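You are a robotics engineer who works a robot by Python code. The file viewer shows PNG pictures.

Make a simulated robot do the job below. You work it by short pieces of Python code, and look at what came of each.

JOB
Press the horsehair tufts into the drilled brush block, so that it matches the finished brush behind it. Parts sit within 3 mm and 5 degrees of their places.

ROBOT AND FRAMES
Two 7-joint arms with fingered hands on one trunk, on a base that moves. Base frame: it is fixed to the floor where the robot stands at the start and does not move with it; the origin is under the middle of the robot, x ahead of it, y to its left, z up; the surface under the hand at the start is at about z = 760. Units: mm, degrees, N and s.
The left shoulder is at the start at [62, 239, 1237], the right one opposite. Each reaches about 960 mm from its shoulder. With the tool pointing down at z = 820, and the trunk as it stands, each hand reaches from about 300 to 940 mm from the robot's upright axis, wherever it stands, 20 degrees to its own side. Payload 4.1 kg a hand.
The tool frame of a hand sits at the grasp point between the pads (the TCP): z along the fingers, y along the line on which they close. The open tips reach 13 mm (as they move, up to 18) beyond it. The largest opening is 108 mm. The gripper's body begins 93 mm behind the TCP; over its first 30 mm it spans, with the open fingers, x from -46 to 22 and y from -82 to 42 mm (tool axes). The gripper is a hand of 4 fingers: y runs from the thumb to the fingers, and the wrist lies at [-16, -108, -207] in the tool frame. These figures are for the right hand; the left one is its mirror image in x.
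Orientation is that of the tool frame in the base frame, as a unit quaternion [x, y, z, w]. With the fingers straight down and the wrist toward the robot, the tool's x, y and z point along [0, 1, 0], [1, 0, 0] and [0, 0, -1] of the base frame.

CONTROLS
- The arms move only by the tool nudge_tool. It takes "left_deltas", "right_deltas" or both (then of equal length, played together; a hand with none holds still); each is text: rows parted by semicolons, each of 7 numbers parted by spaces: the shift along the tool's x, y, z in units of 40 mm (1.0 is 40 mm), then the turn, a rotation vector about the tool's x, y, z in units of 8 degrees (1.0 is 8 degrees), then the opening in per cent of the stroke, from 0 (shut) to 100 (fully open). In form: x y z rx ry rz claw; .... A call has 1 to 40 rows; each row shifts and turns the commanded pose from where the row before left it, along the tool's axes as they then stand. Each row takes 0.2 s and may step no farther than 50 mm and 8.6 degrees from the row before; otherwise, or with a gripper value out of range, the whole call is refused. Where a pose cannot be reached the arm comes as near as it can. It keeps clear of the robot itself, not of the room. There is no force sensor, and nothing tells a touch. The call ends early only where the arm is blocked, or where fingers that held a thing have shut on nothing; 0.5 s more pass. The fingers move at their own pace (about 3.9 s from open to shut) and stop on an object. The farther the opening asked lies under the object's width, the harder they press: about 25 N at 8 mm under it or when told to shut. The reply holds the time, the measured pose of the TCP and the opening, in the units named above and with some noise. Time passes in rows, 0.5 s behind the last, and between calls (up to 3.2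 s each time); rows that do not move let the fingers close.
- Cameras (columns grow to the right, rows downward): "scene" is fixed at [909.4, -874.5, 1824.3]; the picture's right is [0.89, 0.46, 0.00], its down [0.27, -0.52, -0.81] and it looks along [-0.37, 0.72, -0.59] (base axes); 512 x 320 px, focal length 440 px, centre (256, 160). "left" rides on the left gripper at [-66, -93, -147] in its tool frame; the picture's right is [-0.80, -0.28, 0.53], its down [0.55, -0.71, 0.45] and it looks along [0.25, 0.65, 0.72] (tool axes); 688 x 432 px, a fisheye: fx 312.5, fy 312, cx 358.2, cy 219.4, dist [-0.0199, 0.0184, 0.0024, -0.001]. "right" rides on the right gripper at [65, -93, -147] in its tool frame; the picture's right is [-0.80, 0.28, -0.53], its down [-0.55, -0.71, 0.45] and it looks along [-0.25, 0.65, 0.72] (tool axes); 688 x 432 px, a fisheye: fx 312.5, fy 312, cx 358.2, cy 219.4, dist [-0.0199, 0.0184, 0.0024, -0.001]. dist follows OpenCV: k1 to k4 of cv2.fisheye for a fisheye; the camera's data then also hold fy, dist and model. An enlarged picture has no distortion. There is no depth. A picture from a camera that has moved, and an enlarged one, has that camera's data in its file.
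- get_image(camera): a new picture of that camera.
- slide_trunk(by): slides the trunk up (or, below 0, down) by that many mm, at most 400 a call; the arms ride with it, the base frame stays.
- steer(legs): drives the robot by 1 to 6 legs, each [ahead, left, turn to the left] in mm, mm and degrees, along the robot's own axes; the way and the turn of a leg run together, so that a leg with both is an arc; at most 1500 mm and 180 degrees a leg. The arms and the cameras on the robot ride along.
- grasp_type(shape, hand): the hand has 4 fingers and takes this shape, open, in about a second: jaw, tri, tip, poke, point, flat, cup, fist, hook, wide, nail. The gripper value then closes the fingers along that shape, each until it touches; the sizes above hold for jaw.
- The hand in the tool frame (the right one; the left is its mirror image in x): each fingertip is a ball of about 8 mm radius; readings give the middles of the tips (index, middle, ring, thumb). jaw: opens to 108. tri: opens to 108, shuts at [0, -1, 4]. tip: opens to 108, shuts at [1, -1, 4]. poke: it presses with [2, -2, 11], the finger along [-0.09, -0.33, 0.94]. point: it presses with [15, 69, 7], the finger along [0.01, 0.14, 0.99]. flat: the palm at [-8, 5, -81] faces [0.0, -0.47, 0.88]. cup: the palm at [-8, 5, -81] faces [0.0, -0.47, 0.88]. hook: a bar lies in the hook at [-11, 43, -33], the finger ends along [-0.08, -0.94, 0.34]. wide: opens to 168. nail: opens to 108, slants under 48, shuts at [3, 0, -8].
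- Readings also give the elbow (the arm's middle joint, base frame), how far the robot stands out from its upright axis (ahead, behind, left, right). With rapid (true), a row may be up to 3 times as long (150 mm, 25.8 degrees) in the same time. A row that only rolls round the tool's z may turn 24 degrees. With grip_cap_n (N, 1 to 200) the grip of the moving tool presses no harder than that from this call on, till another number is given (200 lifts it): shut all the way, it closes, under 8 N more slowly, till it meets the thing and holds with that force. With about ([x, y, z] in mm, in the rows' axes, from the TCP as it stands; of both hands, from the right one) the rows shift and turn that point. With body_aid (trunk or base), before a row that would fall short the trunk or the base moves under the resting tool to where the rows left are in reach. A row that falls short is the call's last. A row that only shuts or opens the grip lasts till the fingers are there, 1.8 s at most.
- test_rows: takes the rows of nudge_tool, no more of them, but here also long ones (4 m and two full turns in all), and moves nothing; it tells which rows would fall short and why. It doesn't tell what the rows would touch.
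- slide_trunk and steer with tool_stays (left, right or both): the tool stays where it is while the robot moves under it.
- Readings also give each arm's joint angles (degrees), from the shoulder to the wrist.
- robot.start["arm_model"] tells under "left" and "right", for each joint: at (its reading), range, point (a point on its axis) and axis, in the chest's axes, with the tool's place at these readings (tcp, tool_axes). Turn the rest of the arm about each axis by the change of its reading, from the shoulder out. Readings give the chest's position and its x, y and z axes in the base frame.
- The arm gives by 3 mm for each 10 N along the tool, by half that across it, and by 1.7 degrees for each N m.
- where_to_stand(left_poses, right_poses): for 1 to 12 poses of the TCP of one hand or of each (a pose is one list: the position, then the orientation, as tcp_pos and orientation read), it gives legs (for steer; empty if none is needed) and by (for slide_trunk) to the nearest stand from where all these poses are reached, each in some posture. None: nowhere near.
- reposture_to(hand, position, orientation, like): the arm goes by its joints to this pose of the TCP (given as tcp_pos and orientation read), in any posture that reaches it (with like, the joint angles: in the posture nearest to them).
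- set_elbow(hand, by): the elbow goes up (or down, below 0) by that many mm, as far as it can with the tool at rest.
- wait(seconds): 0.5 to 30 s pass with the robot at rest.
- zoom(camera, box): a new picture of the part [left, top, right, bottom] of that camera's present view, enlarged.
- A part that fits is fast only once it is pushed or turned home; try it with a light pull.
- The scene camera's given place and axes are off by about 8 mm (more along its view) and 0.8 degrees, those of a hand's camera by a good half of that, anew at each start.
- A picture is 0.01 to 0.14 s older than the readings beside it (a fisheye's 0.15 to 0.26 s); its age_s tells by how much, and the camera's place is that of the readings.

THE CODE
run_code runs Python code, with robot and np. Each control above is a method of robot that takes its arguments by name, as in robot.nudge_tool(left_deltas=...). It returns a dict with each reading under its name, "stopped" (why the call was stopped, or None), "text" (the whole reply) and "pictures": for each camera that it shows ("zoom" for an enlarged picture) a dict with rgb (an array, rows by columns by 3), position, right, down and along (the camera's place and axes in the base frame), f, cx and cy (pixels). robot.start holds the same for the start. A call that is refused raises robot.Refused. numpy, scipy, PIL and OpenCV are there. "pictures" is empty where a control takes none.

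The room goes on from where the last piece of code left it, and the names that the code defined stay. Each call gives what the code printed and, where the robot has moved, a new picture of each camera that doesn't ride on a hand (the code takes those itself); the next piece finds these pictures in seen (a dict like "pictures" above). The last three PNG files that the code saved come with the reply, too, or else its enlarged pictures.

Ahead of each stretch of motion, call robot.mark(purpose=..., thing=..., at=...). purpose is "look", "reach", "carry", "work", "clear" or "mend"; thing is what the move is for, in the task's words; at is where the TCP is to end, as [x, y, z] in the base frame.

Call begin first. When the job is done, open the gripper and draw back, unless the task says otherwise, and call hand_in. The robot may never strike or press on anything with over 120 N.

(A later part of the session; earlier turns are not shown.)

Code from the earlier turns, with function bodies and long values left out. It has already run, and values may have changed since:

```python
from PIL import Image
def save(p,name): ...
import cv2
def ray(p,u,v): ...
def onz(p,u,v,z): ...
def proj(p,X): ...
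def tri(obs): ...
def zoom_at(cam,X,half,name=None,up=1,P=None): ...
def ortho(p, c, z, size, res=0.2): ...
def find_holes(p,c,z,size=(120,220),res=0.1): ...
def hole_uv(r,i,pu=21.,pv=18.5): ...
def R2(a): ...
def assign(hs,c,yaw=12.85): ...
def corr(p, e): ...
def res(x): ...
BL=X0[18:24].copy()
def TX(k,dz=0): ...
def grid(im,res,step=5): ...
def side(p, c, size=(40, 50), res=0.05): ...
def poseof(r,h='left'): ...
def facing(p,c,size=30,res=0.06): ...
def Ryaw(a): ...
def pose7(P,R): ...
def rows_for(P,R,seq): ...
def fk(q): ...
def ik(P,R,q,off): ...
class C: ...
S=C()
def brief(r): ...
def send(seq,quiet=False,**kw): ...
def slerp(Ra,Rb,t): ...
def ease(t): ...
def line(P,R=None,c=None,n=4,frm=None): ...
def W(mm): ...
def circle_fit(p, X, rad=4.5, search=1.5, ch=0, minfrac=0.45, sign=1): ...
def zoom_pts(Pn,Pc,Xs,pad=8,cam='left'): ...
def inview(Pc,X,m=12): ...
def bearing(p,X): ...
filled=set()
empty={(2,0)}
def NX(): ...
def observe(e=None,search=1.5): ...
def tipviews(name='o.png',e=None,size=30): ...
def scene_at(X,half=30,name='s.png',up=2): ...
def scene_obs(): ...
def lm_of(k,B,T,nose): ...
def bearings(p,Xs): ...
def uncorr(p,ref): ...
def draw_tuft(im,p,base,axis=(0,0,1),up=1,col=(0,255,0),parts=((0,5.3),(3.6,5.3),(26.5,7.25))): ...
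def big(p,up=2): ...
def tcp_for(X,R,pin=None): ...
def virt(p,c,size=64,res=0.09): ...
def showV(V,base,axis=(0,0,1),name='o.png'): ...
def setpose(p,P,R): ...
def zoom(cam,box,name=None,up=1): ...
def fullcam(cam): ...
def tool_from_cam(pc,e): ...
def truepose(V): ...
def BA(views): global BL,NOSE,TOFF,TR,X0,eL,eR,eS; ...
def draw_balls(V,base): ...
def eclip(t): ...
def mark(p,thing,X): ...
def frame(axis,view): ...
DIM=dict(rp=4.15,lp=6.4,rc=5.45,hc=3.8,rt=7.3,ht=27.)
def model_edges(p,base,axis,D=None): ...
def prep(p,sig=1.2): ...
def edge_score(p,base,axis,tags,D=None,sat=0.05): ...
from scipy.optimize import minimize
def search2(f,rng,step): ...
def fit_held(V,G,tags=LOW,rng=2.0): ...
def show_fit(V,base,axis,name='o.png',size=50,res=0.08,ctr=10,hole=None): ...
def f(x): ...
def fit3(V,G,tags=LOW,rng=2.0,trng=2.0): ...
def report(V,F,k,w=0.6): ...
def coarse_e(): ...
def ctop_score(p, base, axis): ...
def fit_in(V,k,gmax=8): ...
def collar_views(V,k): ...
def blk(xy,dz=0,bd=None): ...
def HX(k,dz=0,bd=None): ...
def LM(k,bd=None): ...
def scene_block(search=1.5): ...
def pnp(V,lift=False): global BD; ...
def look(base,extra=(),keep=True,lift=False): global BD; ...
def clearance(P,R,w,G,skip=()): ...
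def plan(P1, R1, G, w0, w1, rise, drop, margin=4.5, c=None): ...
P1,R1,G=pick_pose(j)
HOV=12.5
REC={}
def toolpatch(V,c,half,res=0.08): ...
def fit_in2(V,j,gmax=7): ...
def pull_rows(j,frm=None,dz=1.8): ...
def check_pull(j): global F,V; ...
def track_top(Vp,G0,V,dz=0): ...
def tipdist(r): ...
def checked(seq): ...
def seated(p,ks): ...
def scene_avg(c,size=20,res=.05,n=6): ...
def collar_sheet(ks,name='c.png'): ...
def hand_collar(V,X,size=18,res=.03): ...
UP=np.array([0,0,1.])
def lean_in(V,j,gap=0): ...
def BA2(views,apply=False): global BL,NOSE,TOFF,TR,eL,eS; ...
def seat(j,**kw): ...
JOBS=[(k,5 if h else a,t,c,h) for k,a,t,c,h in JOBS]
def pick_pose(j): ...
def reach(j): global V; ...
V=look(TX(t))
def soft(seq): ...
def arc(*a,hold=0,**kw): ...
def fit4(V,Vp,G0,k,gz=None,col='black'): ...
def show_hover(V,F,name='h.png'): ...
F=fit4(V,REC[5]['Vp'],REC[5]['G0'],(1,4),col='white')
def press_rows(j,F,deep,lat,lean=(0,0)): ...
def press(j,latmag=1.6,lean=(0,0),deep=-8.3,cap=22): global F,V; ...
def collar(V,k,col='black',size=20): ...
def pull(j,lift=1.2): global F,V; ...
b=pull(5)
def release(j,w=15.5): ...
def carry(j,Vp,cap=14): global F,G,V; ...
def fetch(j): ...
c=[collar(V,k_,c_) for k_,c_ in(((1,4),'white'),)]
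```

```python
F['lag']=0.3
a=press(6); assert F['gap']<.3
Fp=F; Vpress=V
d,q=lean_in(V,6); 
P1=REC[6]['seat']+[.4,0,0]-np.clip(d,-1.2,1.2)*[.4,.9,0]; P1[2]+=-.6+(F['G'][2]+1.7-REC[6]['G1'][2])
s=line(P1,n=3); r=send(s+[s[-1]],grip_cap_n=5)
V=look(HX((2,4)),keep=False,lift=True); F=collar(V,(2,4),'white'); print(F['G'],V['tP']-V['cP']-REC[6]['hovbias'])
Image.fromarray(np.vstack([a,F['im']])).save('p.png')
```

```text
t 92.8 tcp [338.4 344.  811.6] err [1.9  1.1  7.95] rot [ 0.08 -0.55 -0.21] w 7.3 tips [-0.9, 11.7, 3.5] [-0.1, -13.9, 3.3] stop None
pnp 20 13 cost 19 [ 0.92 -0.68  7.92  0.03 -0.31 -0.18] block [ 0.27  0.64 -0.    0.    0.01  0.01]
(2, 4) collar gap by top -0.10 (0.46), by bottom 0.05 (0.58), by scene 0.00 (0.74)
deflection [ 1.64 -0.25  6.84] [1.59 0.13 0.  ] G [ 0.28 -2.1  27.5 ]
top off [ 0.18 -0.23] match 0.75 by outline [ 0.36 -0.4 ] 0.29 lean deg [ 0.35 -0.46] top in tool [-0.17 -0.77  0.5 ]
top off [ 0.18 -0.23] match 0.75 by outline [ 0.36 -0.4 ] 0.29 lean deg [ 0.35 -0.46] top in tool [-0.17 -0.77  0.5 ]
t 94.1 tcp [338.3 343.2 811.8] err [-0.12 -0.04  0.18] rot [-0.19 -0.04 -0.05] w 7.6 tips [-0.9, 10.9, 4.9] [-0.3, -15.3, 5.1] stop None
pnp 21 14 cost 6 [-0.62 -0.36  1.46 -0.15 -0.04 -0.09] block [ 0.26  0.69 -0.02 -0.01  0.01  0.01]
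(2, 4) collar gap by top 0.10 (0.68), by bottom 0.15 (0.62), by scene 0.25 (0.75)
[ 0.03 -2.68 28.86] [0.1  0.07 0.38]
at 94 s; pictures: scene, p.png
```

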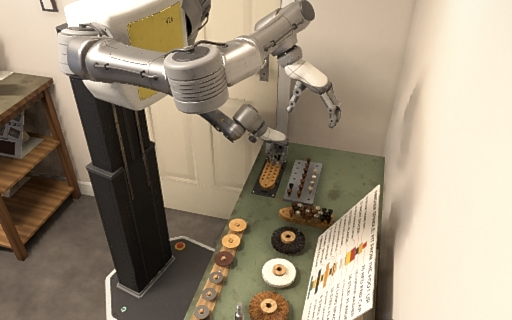

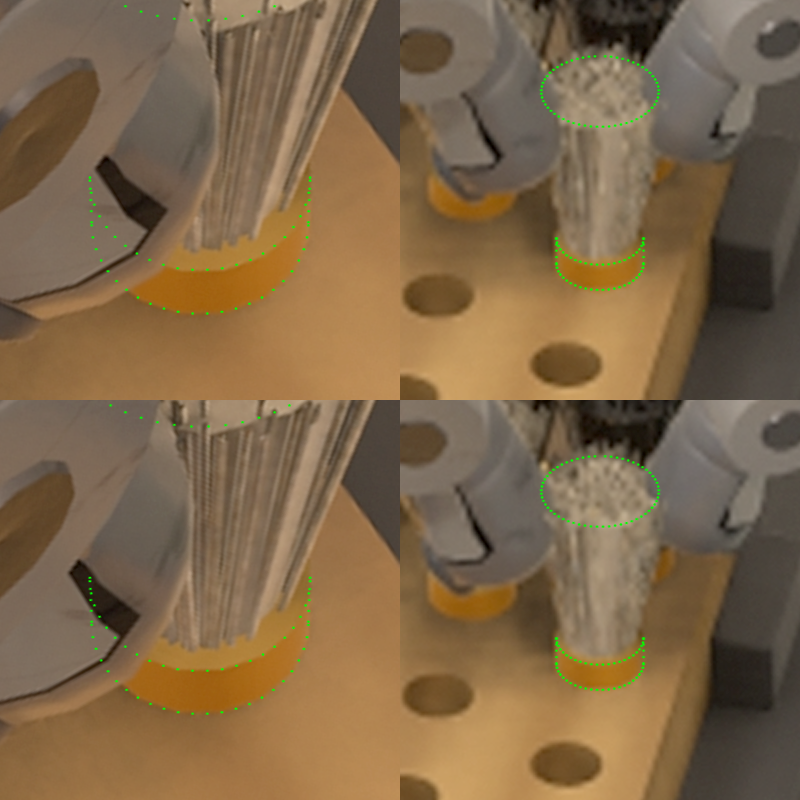

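```python
def after_pull(j):
    global V,F
    k=JOBS[j][0]
    V=look(HX(k),keep=False,lift=True); F=collar(V,k,JOBS[j][3]); l=HX(k)[2]-BL[2]; REC[j].update(gap=F['gap'],lift=l,Vpull=V)
    print('block lifted at the hole by %.2f'%l,'G',F['G'],'bias change',V['tP']-V['cP']-REC[j]['hovbias'])
    return F['im']
s=line(S.P+[0,0,1.5],n=2); r=send(s+[s[-1]])
Image.fromarray(after_pull(6)).save('p.png'); lean_in(V,6)
```

```text
t 95.2 tcp [337.7 342.9 813.8] err [-0.72 -0.34  0.68] rot [-0.19 -0.04 -0.05] w 9.5 tips [-0.9, 11.2, 4.0] [0.2, -16.2, 3.6] stop None
pnp 21 14 cost 8 [-0.68 -0.42  0.91 -0.16 -0.02 -0.1 ] block [ 0.15  0.64  0.57  0.26 -1.11  0.02]
(2, 4) collar gap by top 0.05 (0.56), by bottom 0.05 (0.62), by scene 0.05 (0.75)
block lifted at the hole by 0.94 G [ 0.08 -2.71 28.92] bias change [ 0.05  0.01 -0.17]
top off [ 0.05 -0.17] match 0.84 by outline [-0.62 -0.61] 0.35 lean deg [ 0.1  -0.34] top in tool [ 0.   -2.11  1.98]
at 95 s; pictures: scene, p.png
```

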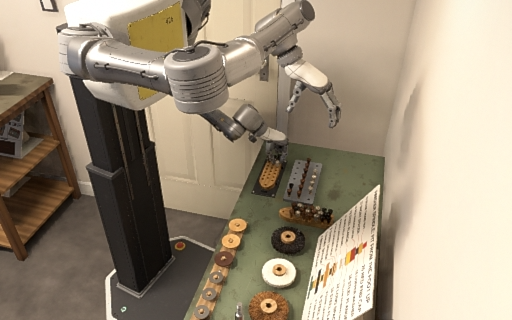

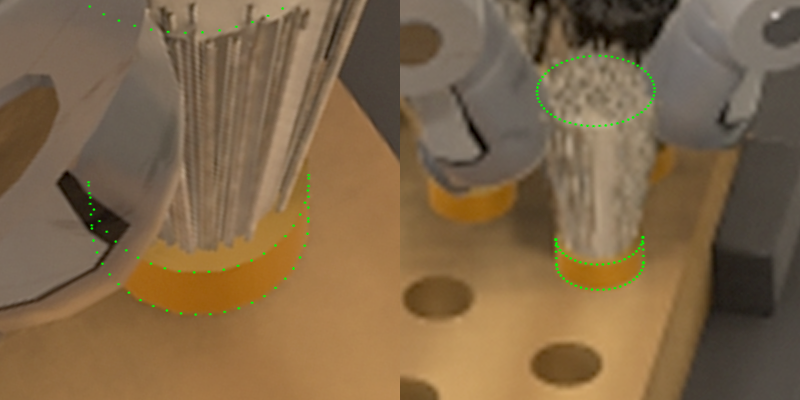

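```python
def release(j,w=15.5):
    d,q=lean_in(REC[j]['Vpull'],j,max(0,REC[j]['gap']))
    if q<.5: d=np.zeros(3)
    k=JOBS[j][0]; d=d+(HX(k,27)-HX(k))*[1,1,0]
    dz=max(0.3,REC[j].get('lift',0))+.5
    Pd=S.P-[0,0,dz]-np.clip(d,-1.5,1.5)
    mark('clear',JOBS[j][3]+' horsehair tuft',Pd)
    r=send([(Pd+[0,0,.1],S.R,0),(Pd,S.R,W(w)),(Pd,S.R,W(w))])
    assert tipdist(r)>28,'not open yet'
def pull(j,lift=0.8):
    k=JOBS[j][0]; assert F['gap']<.3,'not seated'
    d,q=lean_in(V,j,max(0,F['gap'])); d=np.clip(d,-1.2,1.2)*(q>.5)
    P1=REC[j]['seat']+[.4,0,0]-d*[.4,.7,0]; P1[2]+=lift+(F['G'][2]+1.7-REC[j]['G1'][2])
    s=line(P1,n=4); r=send(s+[s[-1]],grip_cap_n=5)
    return after_pull(j)
release(6); fetch(7)
```

```text
top off [ 0.04 -0.21] match 0.84 by outline [-0.63 -0.65] 0.35 lean deg [ 0.08 -0.41] top in tool [-0.02 -2.14  1.93]
t 96.9 tcp [338.2 344.5 812.1] err [-0.71  0.93  0.42] rot [-0.19 -0.04 -0.05] w 14.9 tips [-0.9, 16.6, 3.1] [-0.8, -17.8, 4.0] stop None
arc [836.7   3.    2.   10.   10.    4. ] end clearances -1.1 4.1
t 100.2 tcp [482.4 374.5 800.5] err [0.99 0.96 0.14] rot [ 0.09  0.07 -0.53] w 20.1 tips [-1.0, 17.2, 3.8] [1.1, -18.9, 2.8] stop None
[-4.1, 46.9, -34.0, 101.3, 16.8, -37.5, 31.9] [71.8, 506.9, 1118.2] [4.4, 2.2, 1393.8]
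pnp 9 14 cost 10 [-1.45 -0.67  1.23  0.28  0.11 -0.37] block [ 0.47  0.74 -0.   -0.   -0.    0.03]
tuft in tool [ 0.3   0.55 29.5 ] wanted [ 0.2 -0.4 29. ]
t 101.5 tcp [482.6 374.3 800.8] err [1.19 0.76 0.44] rot [ 0.07 -0.09 -0.46] w 9.4 tips [-1.6, 11.7, 5.8] [0.4, -14.1, 2.8] stop None
pnp 9 14 cost 8 [-0.6  -1.02  0.93  0.24  0.07 -0.32] block [ 0.47  0.74 -0.   -0.    0.    0.02]
gripped at [ 0.49 -0.38 29.2 ]
arc [861.8   5.    2.    8.    8.    4. ] end clearances 4.8 1.9
t 104.9 tcp [301.8 333.8 825.1] err [-0.19 -0.4   0.3 ] rot [-0.15  0.   -0.15] w 9.9 tips [-2.3, 10.7, 4.4] [0.4, -14.1, 2.8] stop None
[-31.2, 45.1, -29.3, 120.7, -2.8, -37.3, 36.5] [-95.6, 490.1, 1149.8] [3.7, 2.0, 1395.1]
pnp 17 14 cost 4 [-0.73 -0.96  0.92 -0.01  0.05  0.  ] block [ 0.47  0.73  0.   -0.   -0.    0.05]
match 0.83 scores 0.75 1.09 t -0.5 lag -0.1 top [-0.18 -0.97  2.2 ] G [-0.13 -1.65 28.78] tilt [ 0.95 -0.9 ] plug off, gap [-1.52  0.27 12.92]
at 105 s; pictures: scene, s.png, h.png
```

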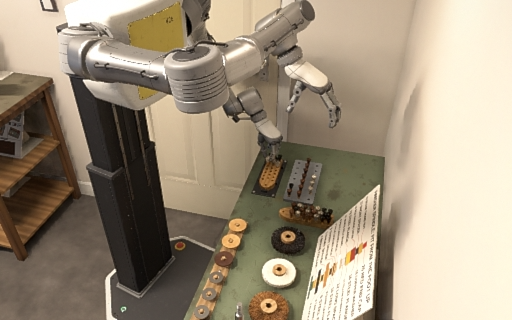

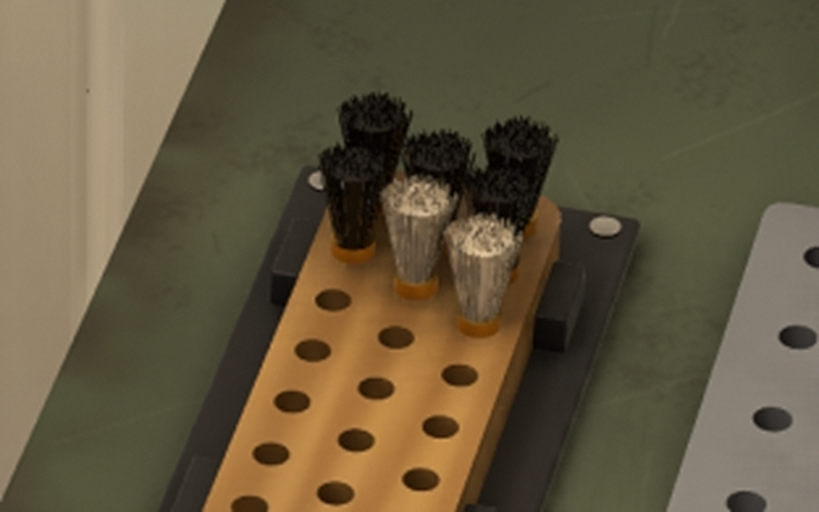

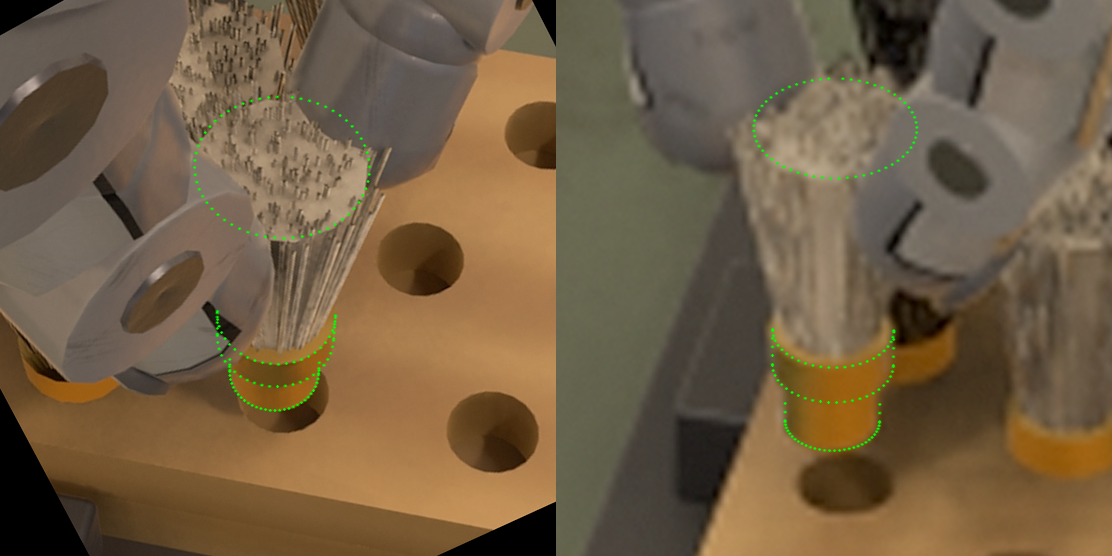

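```python
def cycle(j):
    seat(j)
    assert REC[j]['lift']>.25 and REC[j]['gap']<.5,'check the pull'
    release(j); fetch(j+1)
cycle(7)
```

```text
t 106.9 tcp [303.9 334.4 810.9] err [ 2.54 -0.47  7.42] rot [-0.46 -0.48 -0.31] w 8.6 tips [-0.5, 10.5, 3.2] [0.2, -12.6, 3.5] stop None
pnp 16 13 cost 25 [ 0.63 -1.72  8.02 -0.36 -0.22 -0.07] block [ 0.56  0.68  0.    0.   -0.    0.01]
(0, 4) collar gap by top 0.05 (0.55), by bottom 0.10 (0.57), by scene 0.50 (0.74)
deflection [ 1.36 -0.75  6.96] [ 1.56 -0.37  0.  ] G [ 0.4  -1.56 27.36]
top off [-0.05 -0.14] match 0.80 by outline [-0.51 -0.19] 0.34 lean deg [-0.1  -0.27] top in tool [-0.11 -0.98  0.37]
top off [-0.05 -0.14] match 0.80 by outline [-0.51 -0.19] 0.34 lean deg [-0.1  -0.27] top in tool [-0.11 -0.98  0.37]
t 108.3 tcp [304.  333.2 812.5] err [ 0.67 -1.4  -0.35] rot [-0.5  -0.06  0.01] w 8.5 tips [-1.4, 12.4, 4.8] [0.3, -14.8, 3.2] stop None
pnp 16 13 cost 9 [-1.22 -1.92  0.38 -0.29 -0.02 -0.03] block [0.6  0.49 0.05 0.02 0.02 0.01]
(0, 4) collar gap by top -0.25 (0.65), by bottom 0.00 (0.61), by scene 0.25 (0.72)
block lifted at the hole by 0.06 G [ 0.68 -1.65 29.24] bias change [-0.49 -0.96 -0.67]
Traceback (most recent call last):
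  File "code60", line 6, in <module>
    cycle(7)
    ~~~~~^^^
  File "code60", line 4, in cycle
    assert REC[j]['lift']>.25 and REC[j]['gap']<.5,'check the pull'
           ^^^^^^^^^^^^^^^^^^^^^^^^^^^^^^^^^^^^^^^
AssertionError: check the pull
at 108 s; pictures: scene, p.png
```

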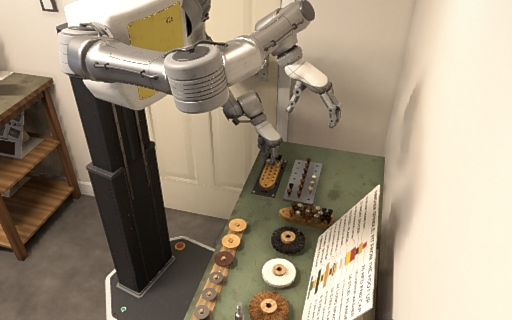

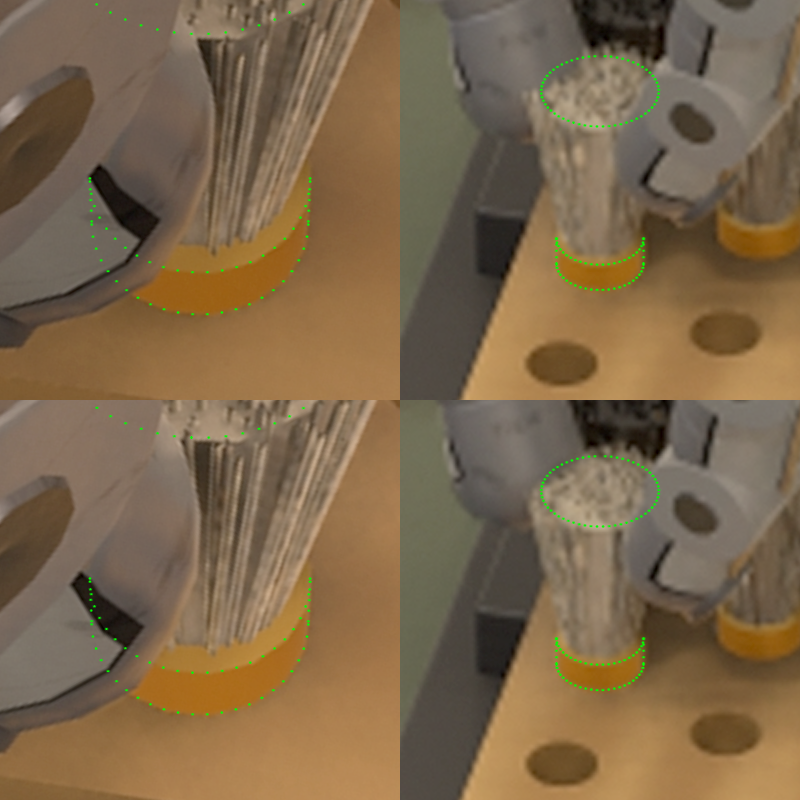

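```python
def more_pull(j):
    s=line(S.P+[0,0,1.0],n=2); r=send(s+[s[-1]]); Image.fromarray(after_pull(j)).save('p.png')
def seat(j,**kw):
    a=press(j,**kw); b=pull(j,1.4); Image.fromarray(np.vstack([a,b])).save('p.png')
more_pull(7)
assert REC[7]['lift']>.25 and REC[7]['gap']<.5
release(7); fetch(8)
```

```text
t 109.4 tcp [304.7 334.7 812.9] err [ 1.37  0.1  -0.95] rot [-0.5  -0.06  0.01] w 8.2 tips [-1.4, 12.4, 4.8] [0.3, -14.8, 3.2] stop None
pnp 16 13 cost 11 [-1.09 -1.65  0.45 -0.23 -0.03 -0.04] block [ 0.55  0.62  0.53 -0.19  0.96  0.12]
(0, 4) collar gap by top -0.05 (0.66), by bottom 0.25 (0.59), by scene -0.40 (0.72)
block lifted at the hole by 0.86 G [ 0.42 -1.81 29.29] bias change [-0.36 -0.69 -0.6 ]
top off [ 0.2  -0.15] match 0.78 by outline [ 0.07 -0.01] 0.36 lean deg [ 0.39 -0.29] top in tool [ 0.18 -0.66  2.31]
t 111.1 tcp [303.5 335.  813.4] err [0.82 0.35 0.91] rot [-0.5  -0.06  0.01] w 14.0 tips [-0.1, 15.5, 5.6] [0.6, -16.9, 3.1] stop None
arc [833.5   3.    2.    7.    7.    4. ] end clearances 0.6 3.2
t 113.7 tcp [433.2 428.6 802.7] err [ 1.81 -1.05  1.19] rot [-0.41  0.02  0.02] w 20.0 tips [-1.8, 16.6, 3.5] [0.8, -18.7, 3.6] stop None
[-15.8, 34.2, -18.1, 103.9, -0.9, -49.6, 50.0] [-8.5, 445.1, 1080.7] [4.2, 0.4, 1396.6]
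pnp 11 13 cost 9 [ 0.34 -1.38  2.47 -0.36 -0.04  0.14] block [ 0.49  0.75 -0.   -0.    0.    0.05]
tuft in tool [ 3.45 -0.86 31.88] wanted [ 2.4 -0.4 30.3]
t 115.0 tcp [433.1 429.1 802.6] err [ 1.71 -0.55  1.09] rot [-0.39 -0.14  0.11] w 11.8 tips [-1.5, 13.1, 3.9] [0.1, -11.9, 2.6] stop None
pnp 11 13 cost 7 [-0.03 -1.1   0.92 -0.28 -0.07  0.16] block [ 0.5   0.73 -0.   -0.    0.    0.07]
gripped at [ 3.02 -0.63 30.33]
arc [863.   5.   2.   7.   7.   4.] end clearances 4.8 1.6
t 118.3 tcp [322.7 326.1 826.9] err [ 0.12 -0.34  0.95] rot [-0.1  -0.07 -0.05] w 12.9 tips [-1.5, 13.1, 3.9] [0.1, -11.9, 2.6] stop None
[-30.7, 26.6, -24.7, 119.6, -18.9, -55.2, 54.6] [-110.1, 385.8, 1087.0] [3.3, 1.2, 1394.7]
pnp 19 12 cost 6 [-0.54 -0.85  0.91 -0.09  0.12  0.01] block [ 0.5   0.74 -0.   -0.    0.    0.04]
match 0.76 scores 0.73 0.28 t -0.2 lag -0.3 top [4.33 1.3  3.33] G [ 0.44 -2.49 29.64] tilt [ 4.92 10.51] plug off, gap [-2.49 -3.74 13.35]
at 118 s; pictures: scene, p.png, s.png, h.png
```

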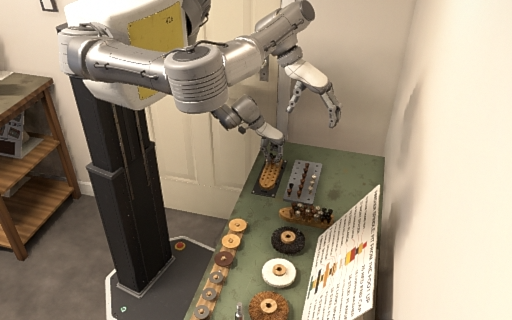

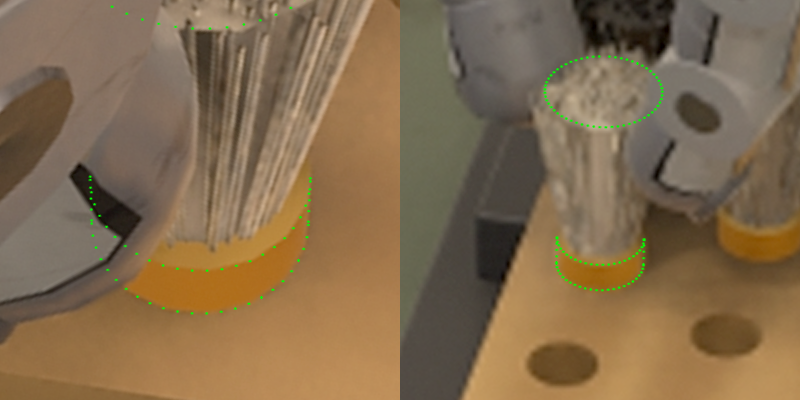

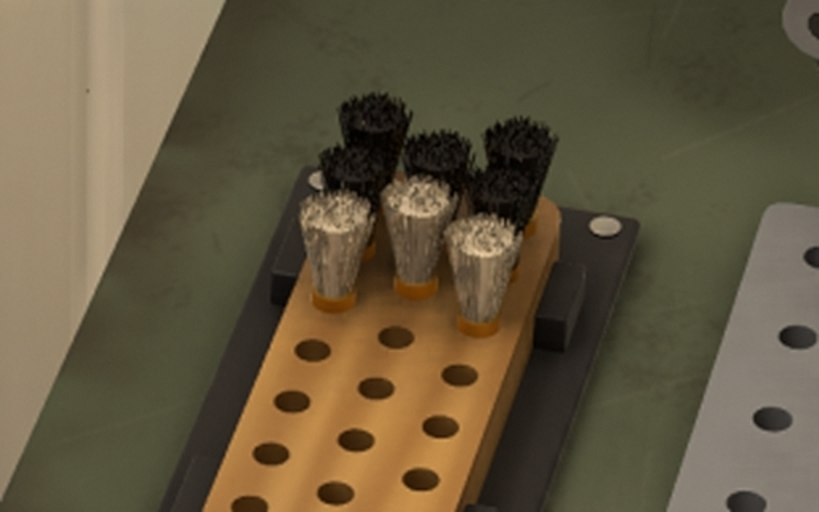

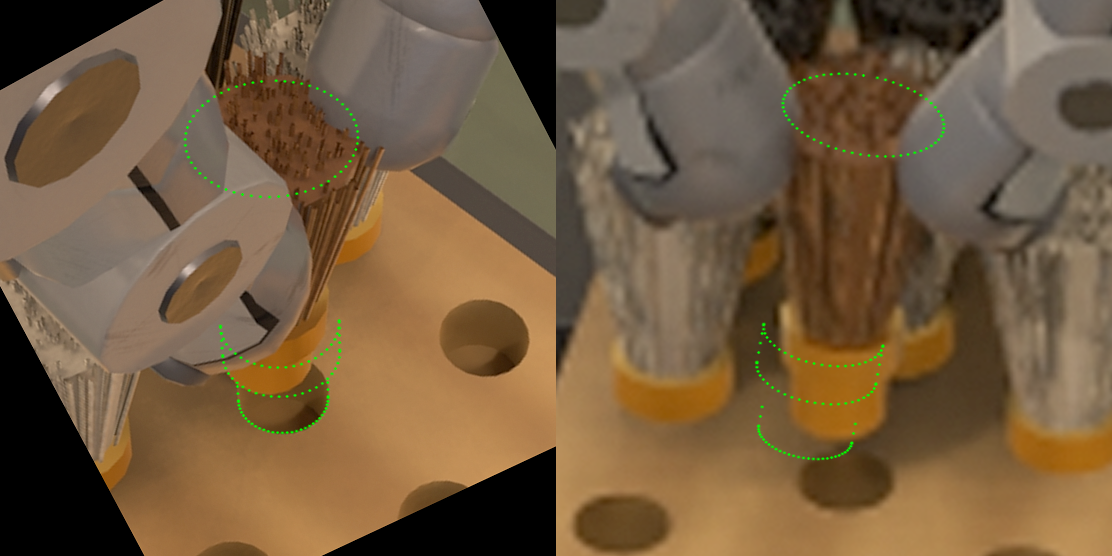

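```python
def brass(p,base,axis):
    a,f,s=frame(axis,p['position']-base); t=np.radians(np.linspace(-45,45,10)); d=np.cos(t)[:,None]*f+np.sin(t)[:,None]*s
    if 'sm' not in p: p['sm']=cv2.GaussianBlur(p['rgb'].astype(np.float32),(0,0),1.0)
    uv=(proj(p,base-a*(DIM['lp']-1.3)+DIM['rp']*d)-.5).astype(np.float32); c=cv2.remap(p['sm'],uv[None,:,0],uv[None,:,1],cv2.INTER_LINEAR)[0]
    return float(np.mean(np.clip((.36-c[:,2]/(c[:,0]+1))/.1,0,1)*np.clip((c[:,0]-60)/30,0,1)))
def fit4(V,Vp,G0,k,gz=None,col='black'):
    gz=G0[2] if gz is None else gz; wc=.6 if col=='black' else 0
    P,R=truepose(V); tt,q=track_top(Vp,G0,V,gz-G0[2]); top=P+R@tt; p=V['z']; G0=np.r_[G0[:2],gz]
    dt=top-p['position']; dt/=np.linalg.norm(dt); db=P+R@G0-p['position']; db/=np.linalg.norm(db)
    def pose(x):
        tp=top+dt*x[2]; b=P+R@np.r_[G0[:2]+x[:2],G0[2]]+db*x[2]*dt[2]/db[2]; ax=(tp-b)/np.linalg.norm(tp-b); return tp-ax*27,ax
    def sc(p,b,a): return edge_score(p,b,a,('plug','plugside'))+(wc*ctop_score(p,b,a) if wc else 0)+.4*edge_score(p,b,a,('ctop','cside'))+.4*brass(p,b,a)
    def ss(b,a): return edge_score(V['s'],b,a,('plug','plugside'))+.4*edge_score(V['s'],b,a,('cside','plugside'))
    d,s1=search2(lambda d:sc(p,*pose(np.r_[d,-.4]))+.6*ss(*pose(np.r_[d,-.4])),3.2,.16)
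    def f(x):
        b,a=pose(x); return -(sc(p,b,a)+.8*ss(b-UP*x[3],a))+0.02*((x[2]+.4)/.5)**2+.01*(x[3]/.3)**2
    x0=min((np.r_[d,t,l] for t in np.arange(-1.5,1.1,.25) for l in np.arange(-.25,1.1,.25)),key=f)
    s=minimize(f,x0,method='Nelder-Mead',options=dict(initial_simplex=np.vstack([x0,x0+np.eye(4)*.12]))); b,a=pose(s.x)
    F=dict(b=b,axis=a,G=(b-P)@R,off=b-a*7-HX(k)+[0,0,7],q=q,s1=float(edge_score(p,b,a,('plug',))),ss=float(ss(b-UP*s.x[3],a)),t=s.x[2],lag=max(0,s.x[3]))
    print('match %.2f scores %.2f %.2f brass %.2f t %.1f lag %.1f'%(q,F['s1'],F['ss'],brass(p,b,a),F['t'],s.x[3]),'top',tt,'G',F['G'],'tilt',np.degrees(a[:2]),'plug off, gap',F['off'])
    return F
F=fit4(V,REC[8]['Vp'],REC[8]['G0'],(1,3),REC[8]['Gc'][2],'brown'); show_hover(V,F);
```

```text
match 0.76 scores 0.60 1.02 brass 1.00 t -0.9 lag -0.2 top [4.33 1.3  3.33] G [ 3.63 -0.37 29.62] tilt [2.34 2.  ] plug off, gap [-1.18  0.99 13.21]
at 118 s; pictures: h.png
```

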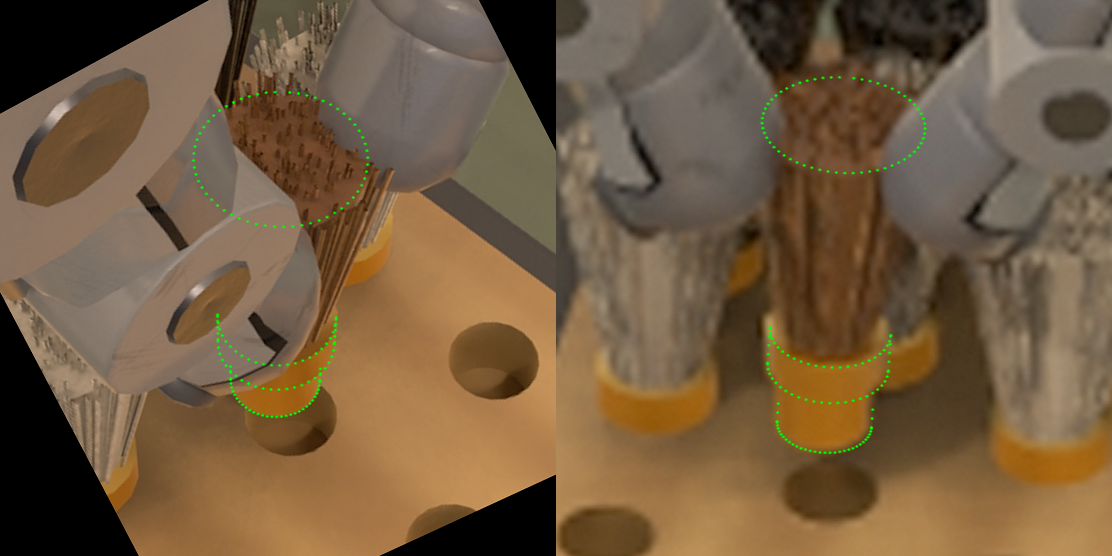

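```python
a=press(8)
```

```text
t 119.6 tcp [323.1 323.8 818.7] err [ 0.84 -0.37  1.75] rot [-0.08 -0.03 -0.2 ] w 12.1 tips [-0.5, 11.7, 3.6] [0.1, -11.9, 2.6] stop None
t 121.1 tcp [322.  324.7 811.3] err [1.34 0.47 6.95] rot [ 0.06 -0.42 -0.2 ] w 12.6 tips [-3.4, 11.9, 3.6] [-1.7, -11.4, 2.2] stop None
pnp 17 12 cost 15 [ 0.64 -1.63  7.14  0.11 -0.3  -0.07] block [ 0.52  0.69 -0.    0.    0.    0.03]
(1, 3) collar gap by top -1.00 (0.30), by bottom -0.80 (0.43), by scene -0.35 (0.79)
deflection [ 1.18 -0.78  6.23] [ 1.6  -0.06  0.  ] G [ 4.12  0.08 28.49]
top off [ 0.1  -1.45] match 0.70 by outline [-1.85  0.97] 0.19 lean deg [ 0.2  -2.86] top in tool [3.14 1.25 0.59]
at 121 s; pictures: scene, p.png
```

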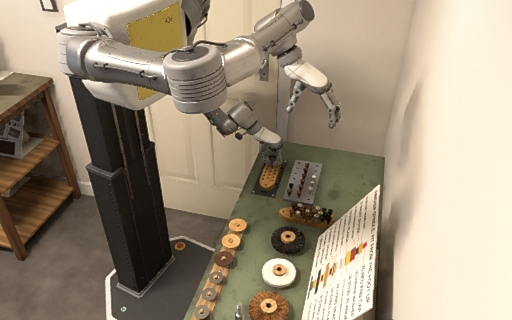

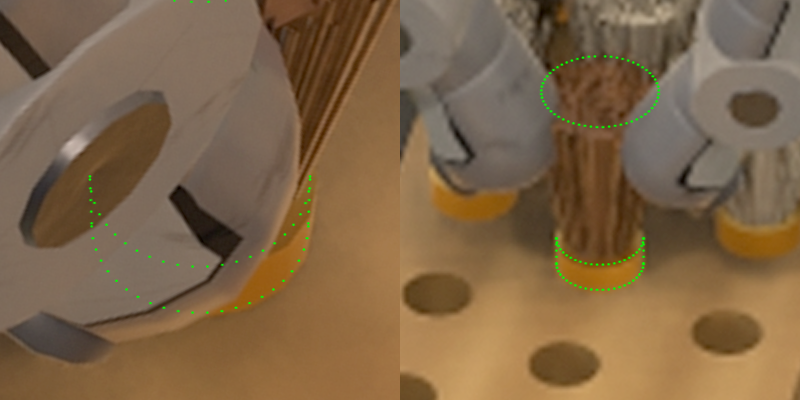

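```python
def pull(j,lift=1.4):
    k=JOBS[j][0]; assert F['gap']<.3,'not seated'
    d,q=lean_in(V,j,max(0,F['gap'])); d=np.clip(d,-1.5,1.5)*(q>.5)
    if JOBS[j][4]: lift-=.7
    P1=REC[j]['seat']+[.4,0.2,0]-d*[.4,.5,0]; P1[2]+=lift+(F['G'][2]+min(0,F['gap'])+1.7-REC[j]['G1'][2])
    s=line(P1,n=4); r=send(s+[s[-1]],grip_cap_n=5)
    return after_pull(j)
b=pull(8); Image.fromarray(b).save('p.png'); lean_in(V,8)
```

```text
top off [ 0.1  -1.45] match 0.70 by outline [-1.85  0.97] 0.19 lean deg [ 0.2  -2.86] top in tool [3.14 1.25 0.59]
t 122.6 tcp [324.7 324.2 812.5] err [ 2.08 -0.89 -0.52] rot [-0.08 -0.03 -0.2 ] w 12.8 tips [-0.9, 12.0, 4.0] [0.2, -13.5, 2.4] stop None
pnp 17 12 cost 5 [ 0.3  -1.63  0.33 -0.    0.09 -0.11] block [ 0.49  0.8   0.01  0.02  0.06 -0.  ]
(1, 3) collar gap by top 0.50 (0.38), by bottom -0.15 (0.45), by scene 0.00 (0.77)
block lifted at the hole by 0.02 G [ 3.89 -1.56 29.16] bias change [ 0.84 -0.78 -0.58]
top off [-0.07 -0.22] match 0.79 by outline [-0.14 -0.63] 0.21 lean deg [-0.13 -0.43] top in tool [ 4.11 -0.38  2.36]
at 123 s; pictures: scene, p.png
```

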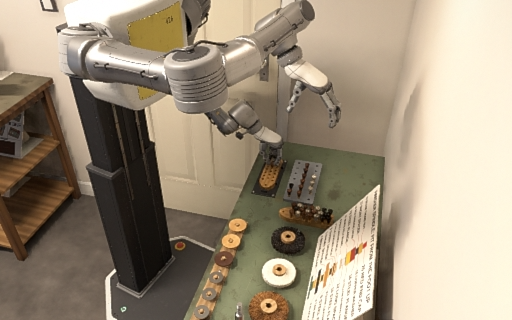

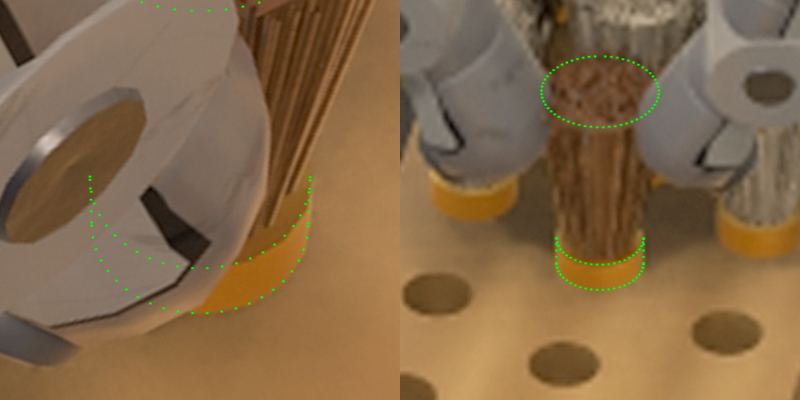

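```python
def pull(j,lift=1.4):
    k=JOBS[j][0]; assert F['gap']<.3,'not seated'
    d,q=lean_in(V,j,max(0,F['gap'])); d=np.clip(d,-1.5,1.5)*(q>.5)
    P1=REC[j]['seat']+[.4,0.2,0]-d*[.4,.5,0]; P1[2]+=lift+.3+(F['G'][2]+min(0,F['gap'])+1.7-REC[j]['G1'][2])
    s=line(P1,n=4); r=send(s+[s[-1]],grip_cap_n=5)
    return after_pull(j)
def press(j,lean=(0,0),deep=-8.3,cap=22):
    global V,F
    k=JOBS[j][0]
    assert F['s1']>.42 and F['ss']>.7 and F['q']>.45 and np.linalg.norm(F['off'][:2])<3.5 and np.degrees(np.linalg.norm(F['axis'][:2]))<6,'check the fit'
    lat=np.array([1.5,-.1,0] if JOBS[j][1]>15 else [1.3,-.7,0])
    seq=press_rows(j,F,deep,lat,lean); mark('work',JOBS[j][3]+' horsehair tuft',REC[j]['seat'])
    if JOBS[j][4]: send(seq[:4]); seq=seq[4:]
    r=send(seq,grip_cap_n=cap); filled.add(k)
    V=look(HX(k),keep=False); F=collar(V,k,JOBS[j][3]); REC[j]['Vpress']=V; print('deflection',V['tP']-V['cP']-REC[j]['hovbias'],REC[j]['lat'],'G',F['G'])
    Image.fromarray(F['im']).save('p.png')
    return F['im']
def pick_pose(j):
    k,a,t,col,hard=JOBS[j]; R=Ryaw(BL[3]+a); G=np.array([1.9 if hard else 0.0,-0.4,30.0 if hard else 29.0])
    b=np.mean([REC[i]['pickbias'] for i in sorted(REC) if 'pickbias' in REC[i]][-2:],0)
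    return TX(t)-R@G-b,R,G
more_pull(8)
assert REC[8]['lift']>.25 and REC[8]['gap']<.5
release(8); fetch(9)
c=collar(V,(1,3),'brown'); Image.fromarray(np.vstack([np.array(Image.open('p.png')),c['im']])).save('p.png')
```

```text
t 123.4 tcp [323.7 324.3 813.4] err [ 1.08 -0.79 -0.62] rot [-0.08 -0.04 -0.11] w 13.3 tips [-1.3, 13.3, 3.7] [-0.1, -13.0, 3.0] stop None
pnp 17 11 cost 4 [-0.04 -1.21  0.04 -0.02  0.07 -0.08] block [ 0.49  0.87  0.66 -0.52  0.37  0.01]
(1, 3) collar gap by top -0.20 (0.40), by bottom 0.20 (0.47), by scene 0.05 (0.77)
block lifted at the hole by 0.58 G [ 3.47 -1.36 29.48] bias change [ 0.5  -0.36 -0.87]
top off [-0.05 -0.05] match 0.74 by outline [ 1.94 -1.27] 0.22 lean deg [-0.1  -0.09] top in tool [4.03 0.11 2.53]
t 124.2 tcp [323.1 324.1 813.3] err [ 0.61 -0.79  0.36] rot [-0.15 -0.13 -0.2 ] w 14.8 tips [-0.9, 14.1, 3.6] [0.3, -13.9, 3.4] stop None
arc [833.9   3.    2.    7.    7.    4. ] end clearances -0.8 3.6
t 127.0 tcp [439.8 398.7 801.1] err [ 1.52 -0.6   0.94] rot [-0.1  -0.21 -0.39] w 19.1 tips [-0.8, 17.4, 5.3] [1.1, -18.4, 3.9] stop None
[-13.4, 20.3, -14.8, 102.7, -15.8, -63.4, 61.5] [6.8, 368.3, 1032.5] [4.3, 1.7, 1395.2]
pnp 8 12 cost 5 [ 0.42 -1.4   1.52 -0.14 -0.   -0.25] block [ 0.38  0.72 -0.   -0.    0.    0.03]
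tuft in tool [ 0.77 -0.73 29.6 ] wanted [ 0.  -0.4 29. ]
t 128.3 tcp [439.7 398.9 801.1] err [ 1.42 -0.4   0.94] rot [-0.1  -0.21 -0.39] w 10.1 tips [-2.4, 12.2, 4.8] [-0.4, -14.1, 2.8] stop None
pnp 8 12 cost 5 [ 0.22 -0.84  1.15 -0.15 -0.02 -0.25] block [ 0.38  0.7   0.   -0.    0.    0.04]
gripped at [ 0.22 -0.92 29.23]
arc [845.6   4.    2.    6.    6.    3. ] end clearances 4.8 1.6
t 130.7 tcp [342.2 321.3 825.7] err [ 0.59 -1.59  1.1 ] rot [-0.05 -0.13  0.02] w 0.0 tips [-2.2, 6.3, 4.6] [-0.9, -7.7, 3.1] stop stopped in row 11 (left hand): the held thing left the tool; the commanded pose is now the measured one
clock: 130.7
left_tcp_pos: [342.2, 321.3, 825.7]
left_orientation: [0.438, 0.899, -0.001, 0.002]
left_width: 0.0
left_shape: tip
left_fingertips: [[-2.2, 6.3, 4.6], [8.5, -4.6, -51.1], [27.1, -6.5, -59.2], [-0.9, -7.7, 3.1]]
left_joint angles: [-26.8, 15.4, -22.5, 116.1, -28.3, -67.2, 64.9]
left_elbow: [-85.9, 320.8, 1051.8]
right_tcp_pos: [565.4, 42.4, 1246.9]
right_orientation: [0.707, 0.707, -0.002, 0.0]
right_width: 107.8
right_shape: jaw
right_fingertips: [[9.1, 60.4, 3.9], [-9.6, 62.5, 2.8], [-28.1, 61.9, -0.8], [-7.2, -60.7, 2.5]]
right_joint angles: [93.3, 35.0, -69.8, 103.6, -117.9, 90.9, -93.3]
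right_elbow: [465.6, -305.2, 1473.4]
left joints allow a turn about the tool's z of: [360.0, -50.0]
trunk travel left (down, up): [-902.0, 38.0]
robot x, y, heading: [-1.5, 0.8, -0.1]
stands out: [649.0, 289.0, 388.0, 363.0]
chest position: [3.3, 1.6, 1395.1]
chest axes: [[1.0, 0.0, -0.0026], [0.0, 1.0, -0.0007], [0.0026, 0.0007, 1.0]]
stopped in row 11 (left hand): the held thing left the tool; the commanded pose is now the measured one
Traceback (most recent call last):
  File "code65", line 25, in <module>
    release(8); fetch(9)
                ~~~~~^^^
  File "code56", line 22, in fetch
    carry(j,V)
    ~~~~~^^^^^
  File "code56", line 14, in carry
    r=send(seq); print(r['left_joint angles'],r['left_elbow'],r['chest position'])
  File "code12", line 15, in send
    if r['stopped']: print(r['text']); raise RuntimeError('stopped')
                                       ^^^^^^^^^^^^^^^^^^^^^^^^^^^^^
RuntimeError: stopped
at 131 s; pictures: scene, p.png, s.png
```

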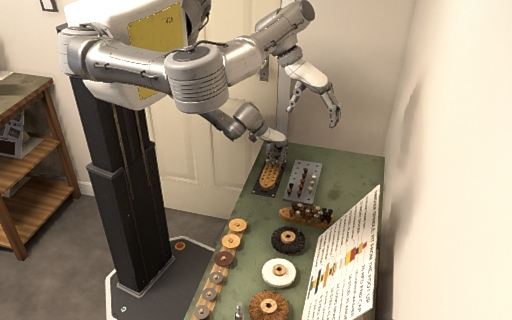

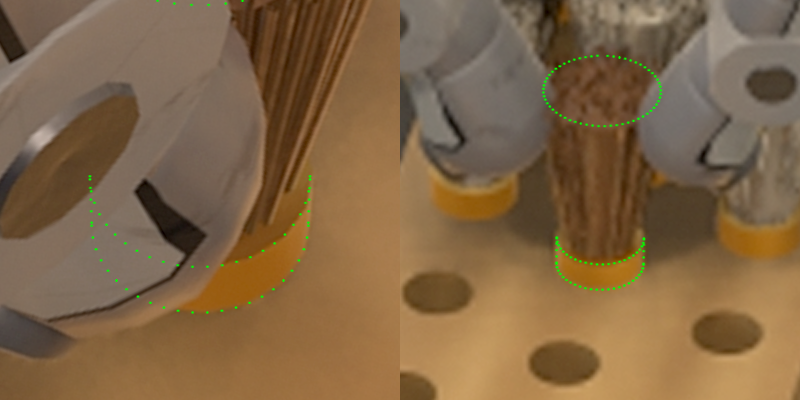

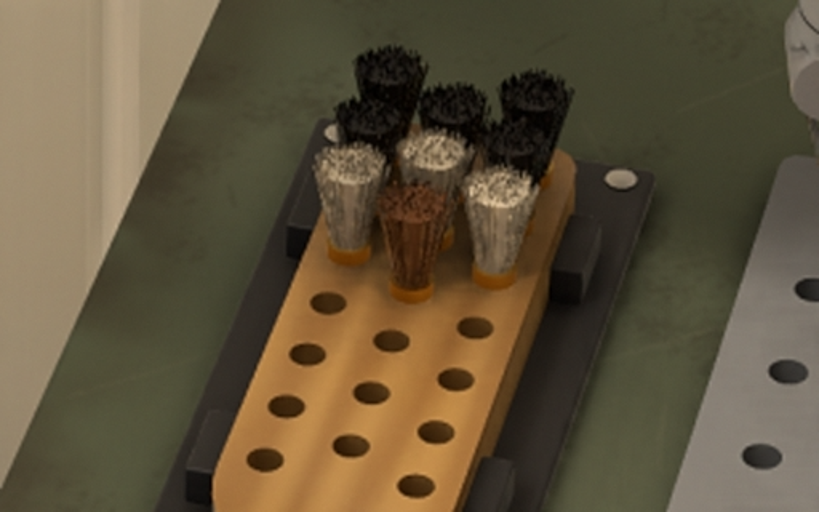

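```python
scene_at(np.array([400,350,780]),50,'s.png',2.5)
save(fullcam('left'),'l.png')
zoom('left',[330,100,620,400],'z.png',1.6);
```

```text
at 131 s; pictures: s.png, l.png, z.png
```

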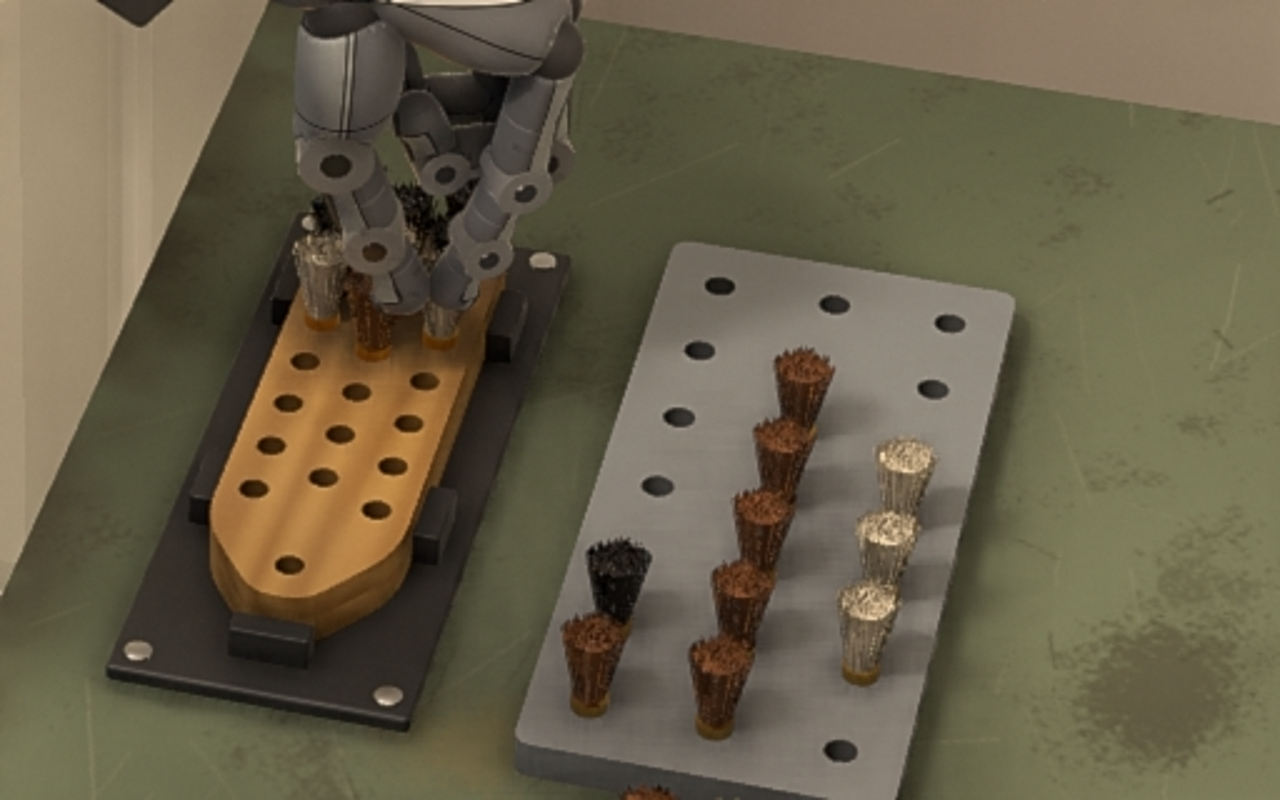

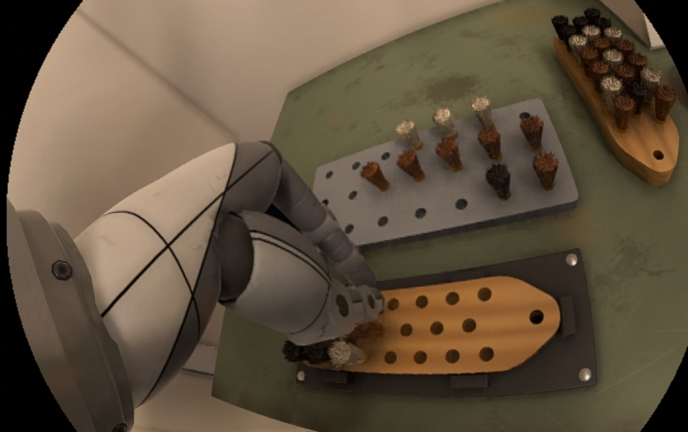

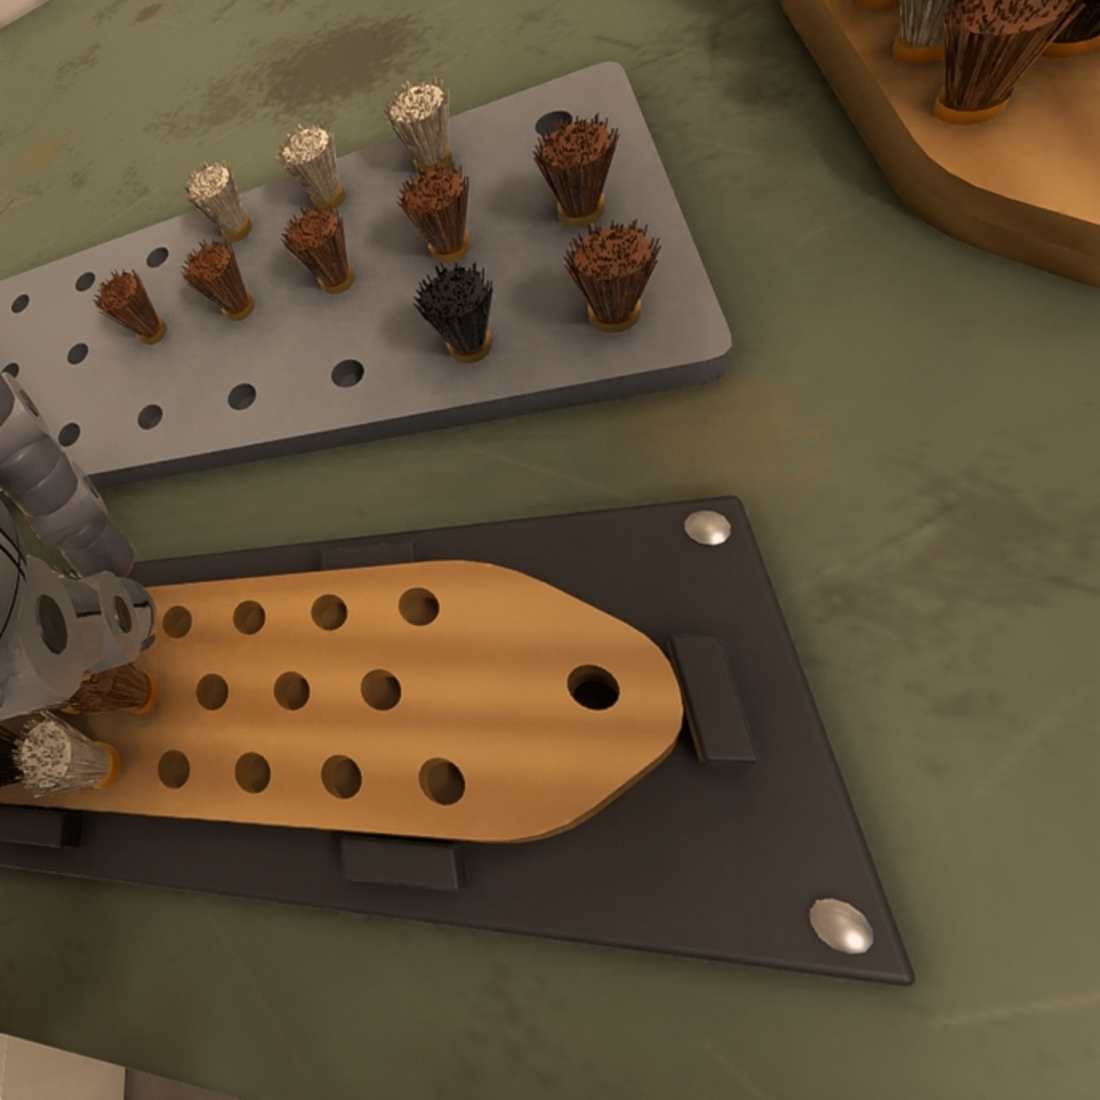

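```python
zoom('scene',[225,125,395,231],'s.png',2.6)
zoom('left',[190,270,380,432],'z.png',1.7)
Rr=fullcam('right'); Image.fromarray(big(Rr)).save('r.png')
```

```text
at 131 s; pictures: s.png, z.png, r.png
```

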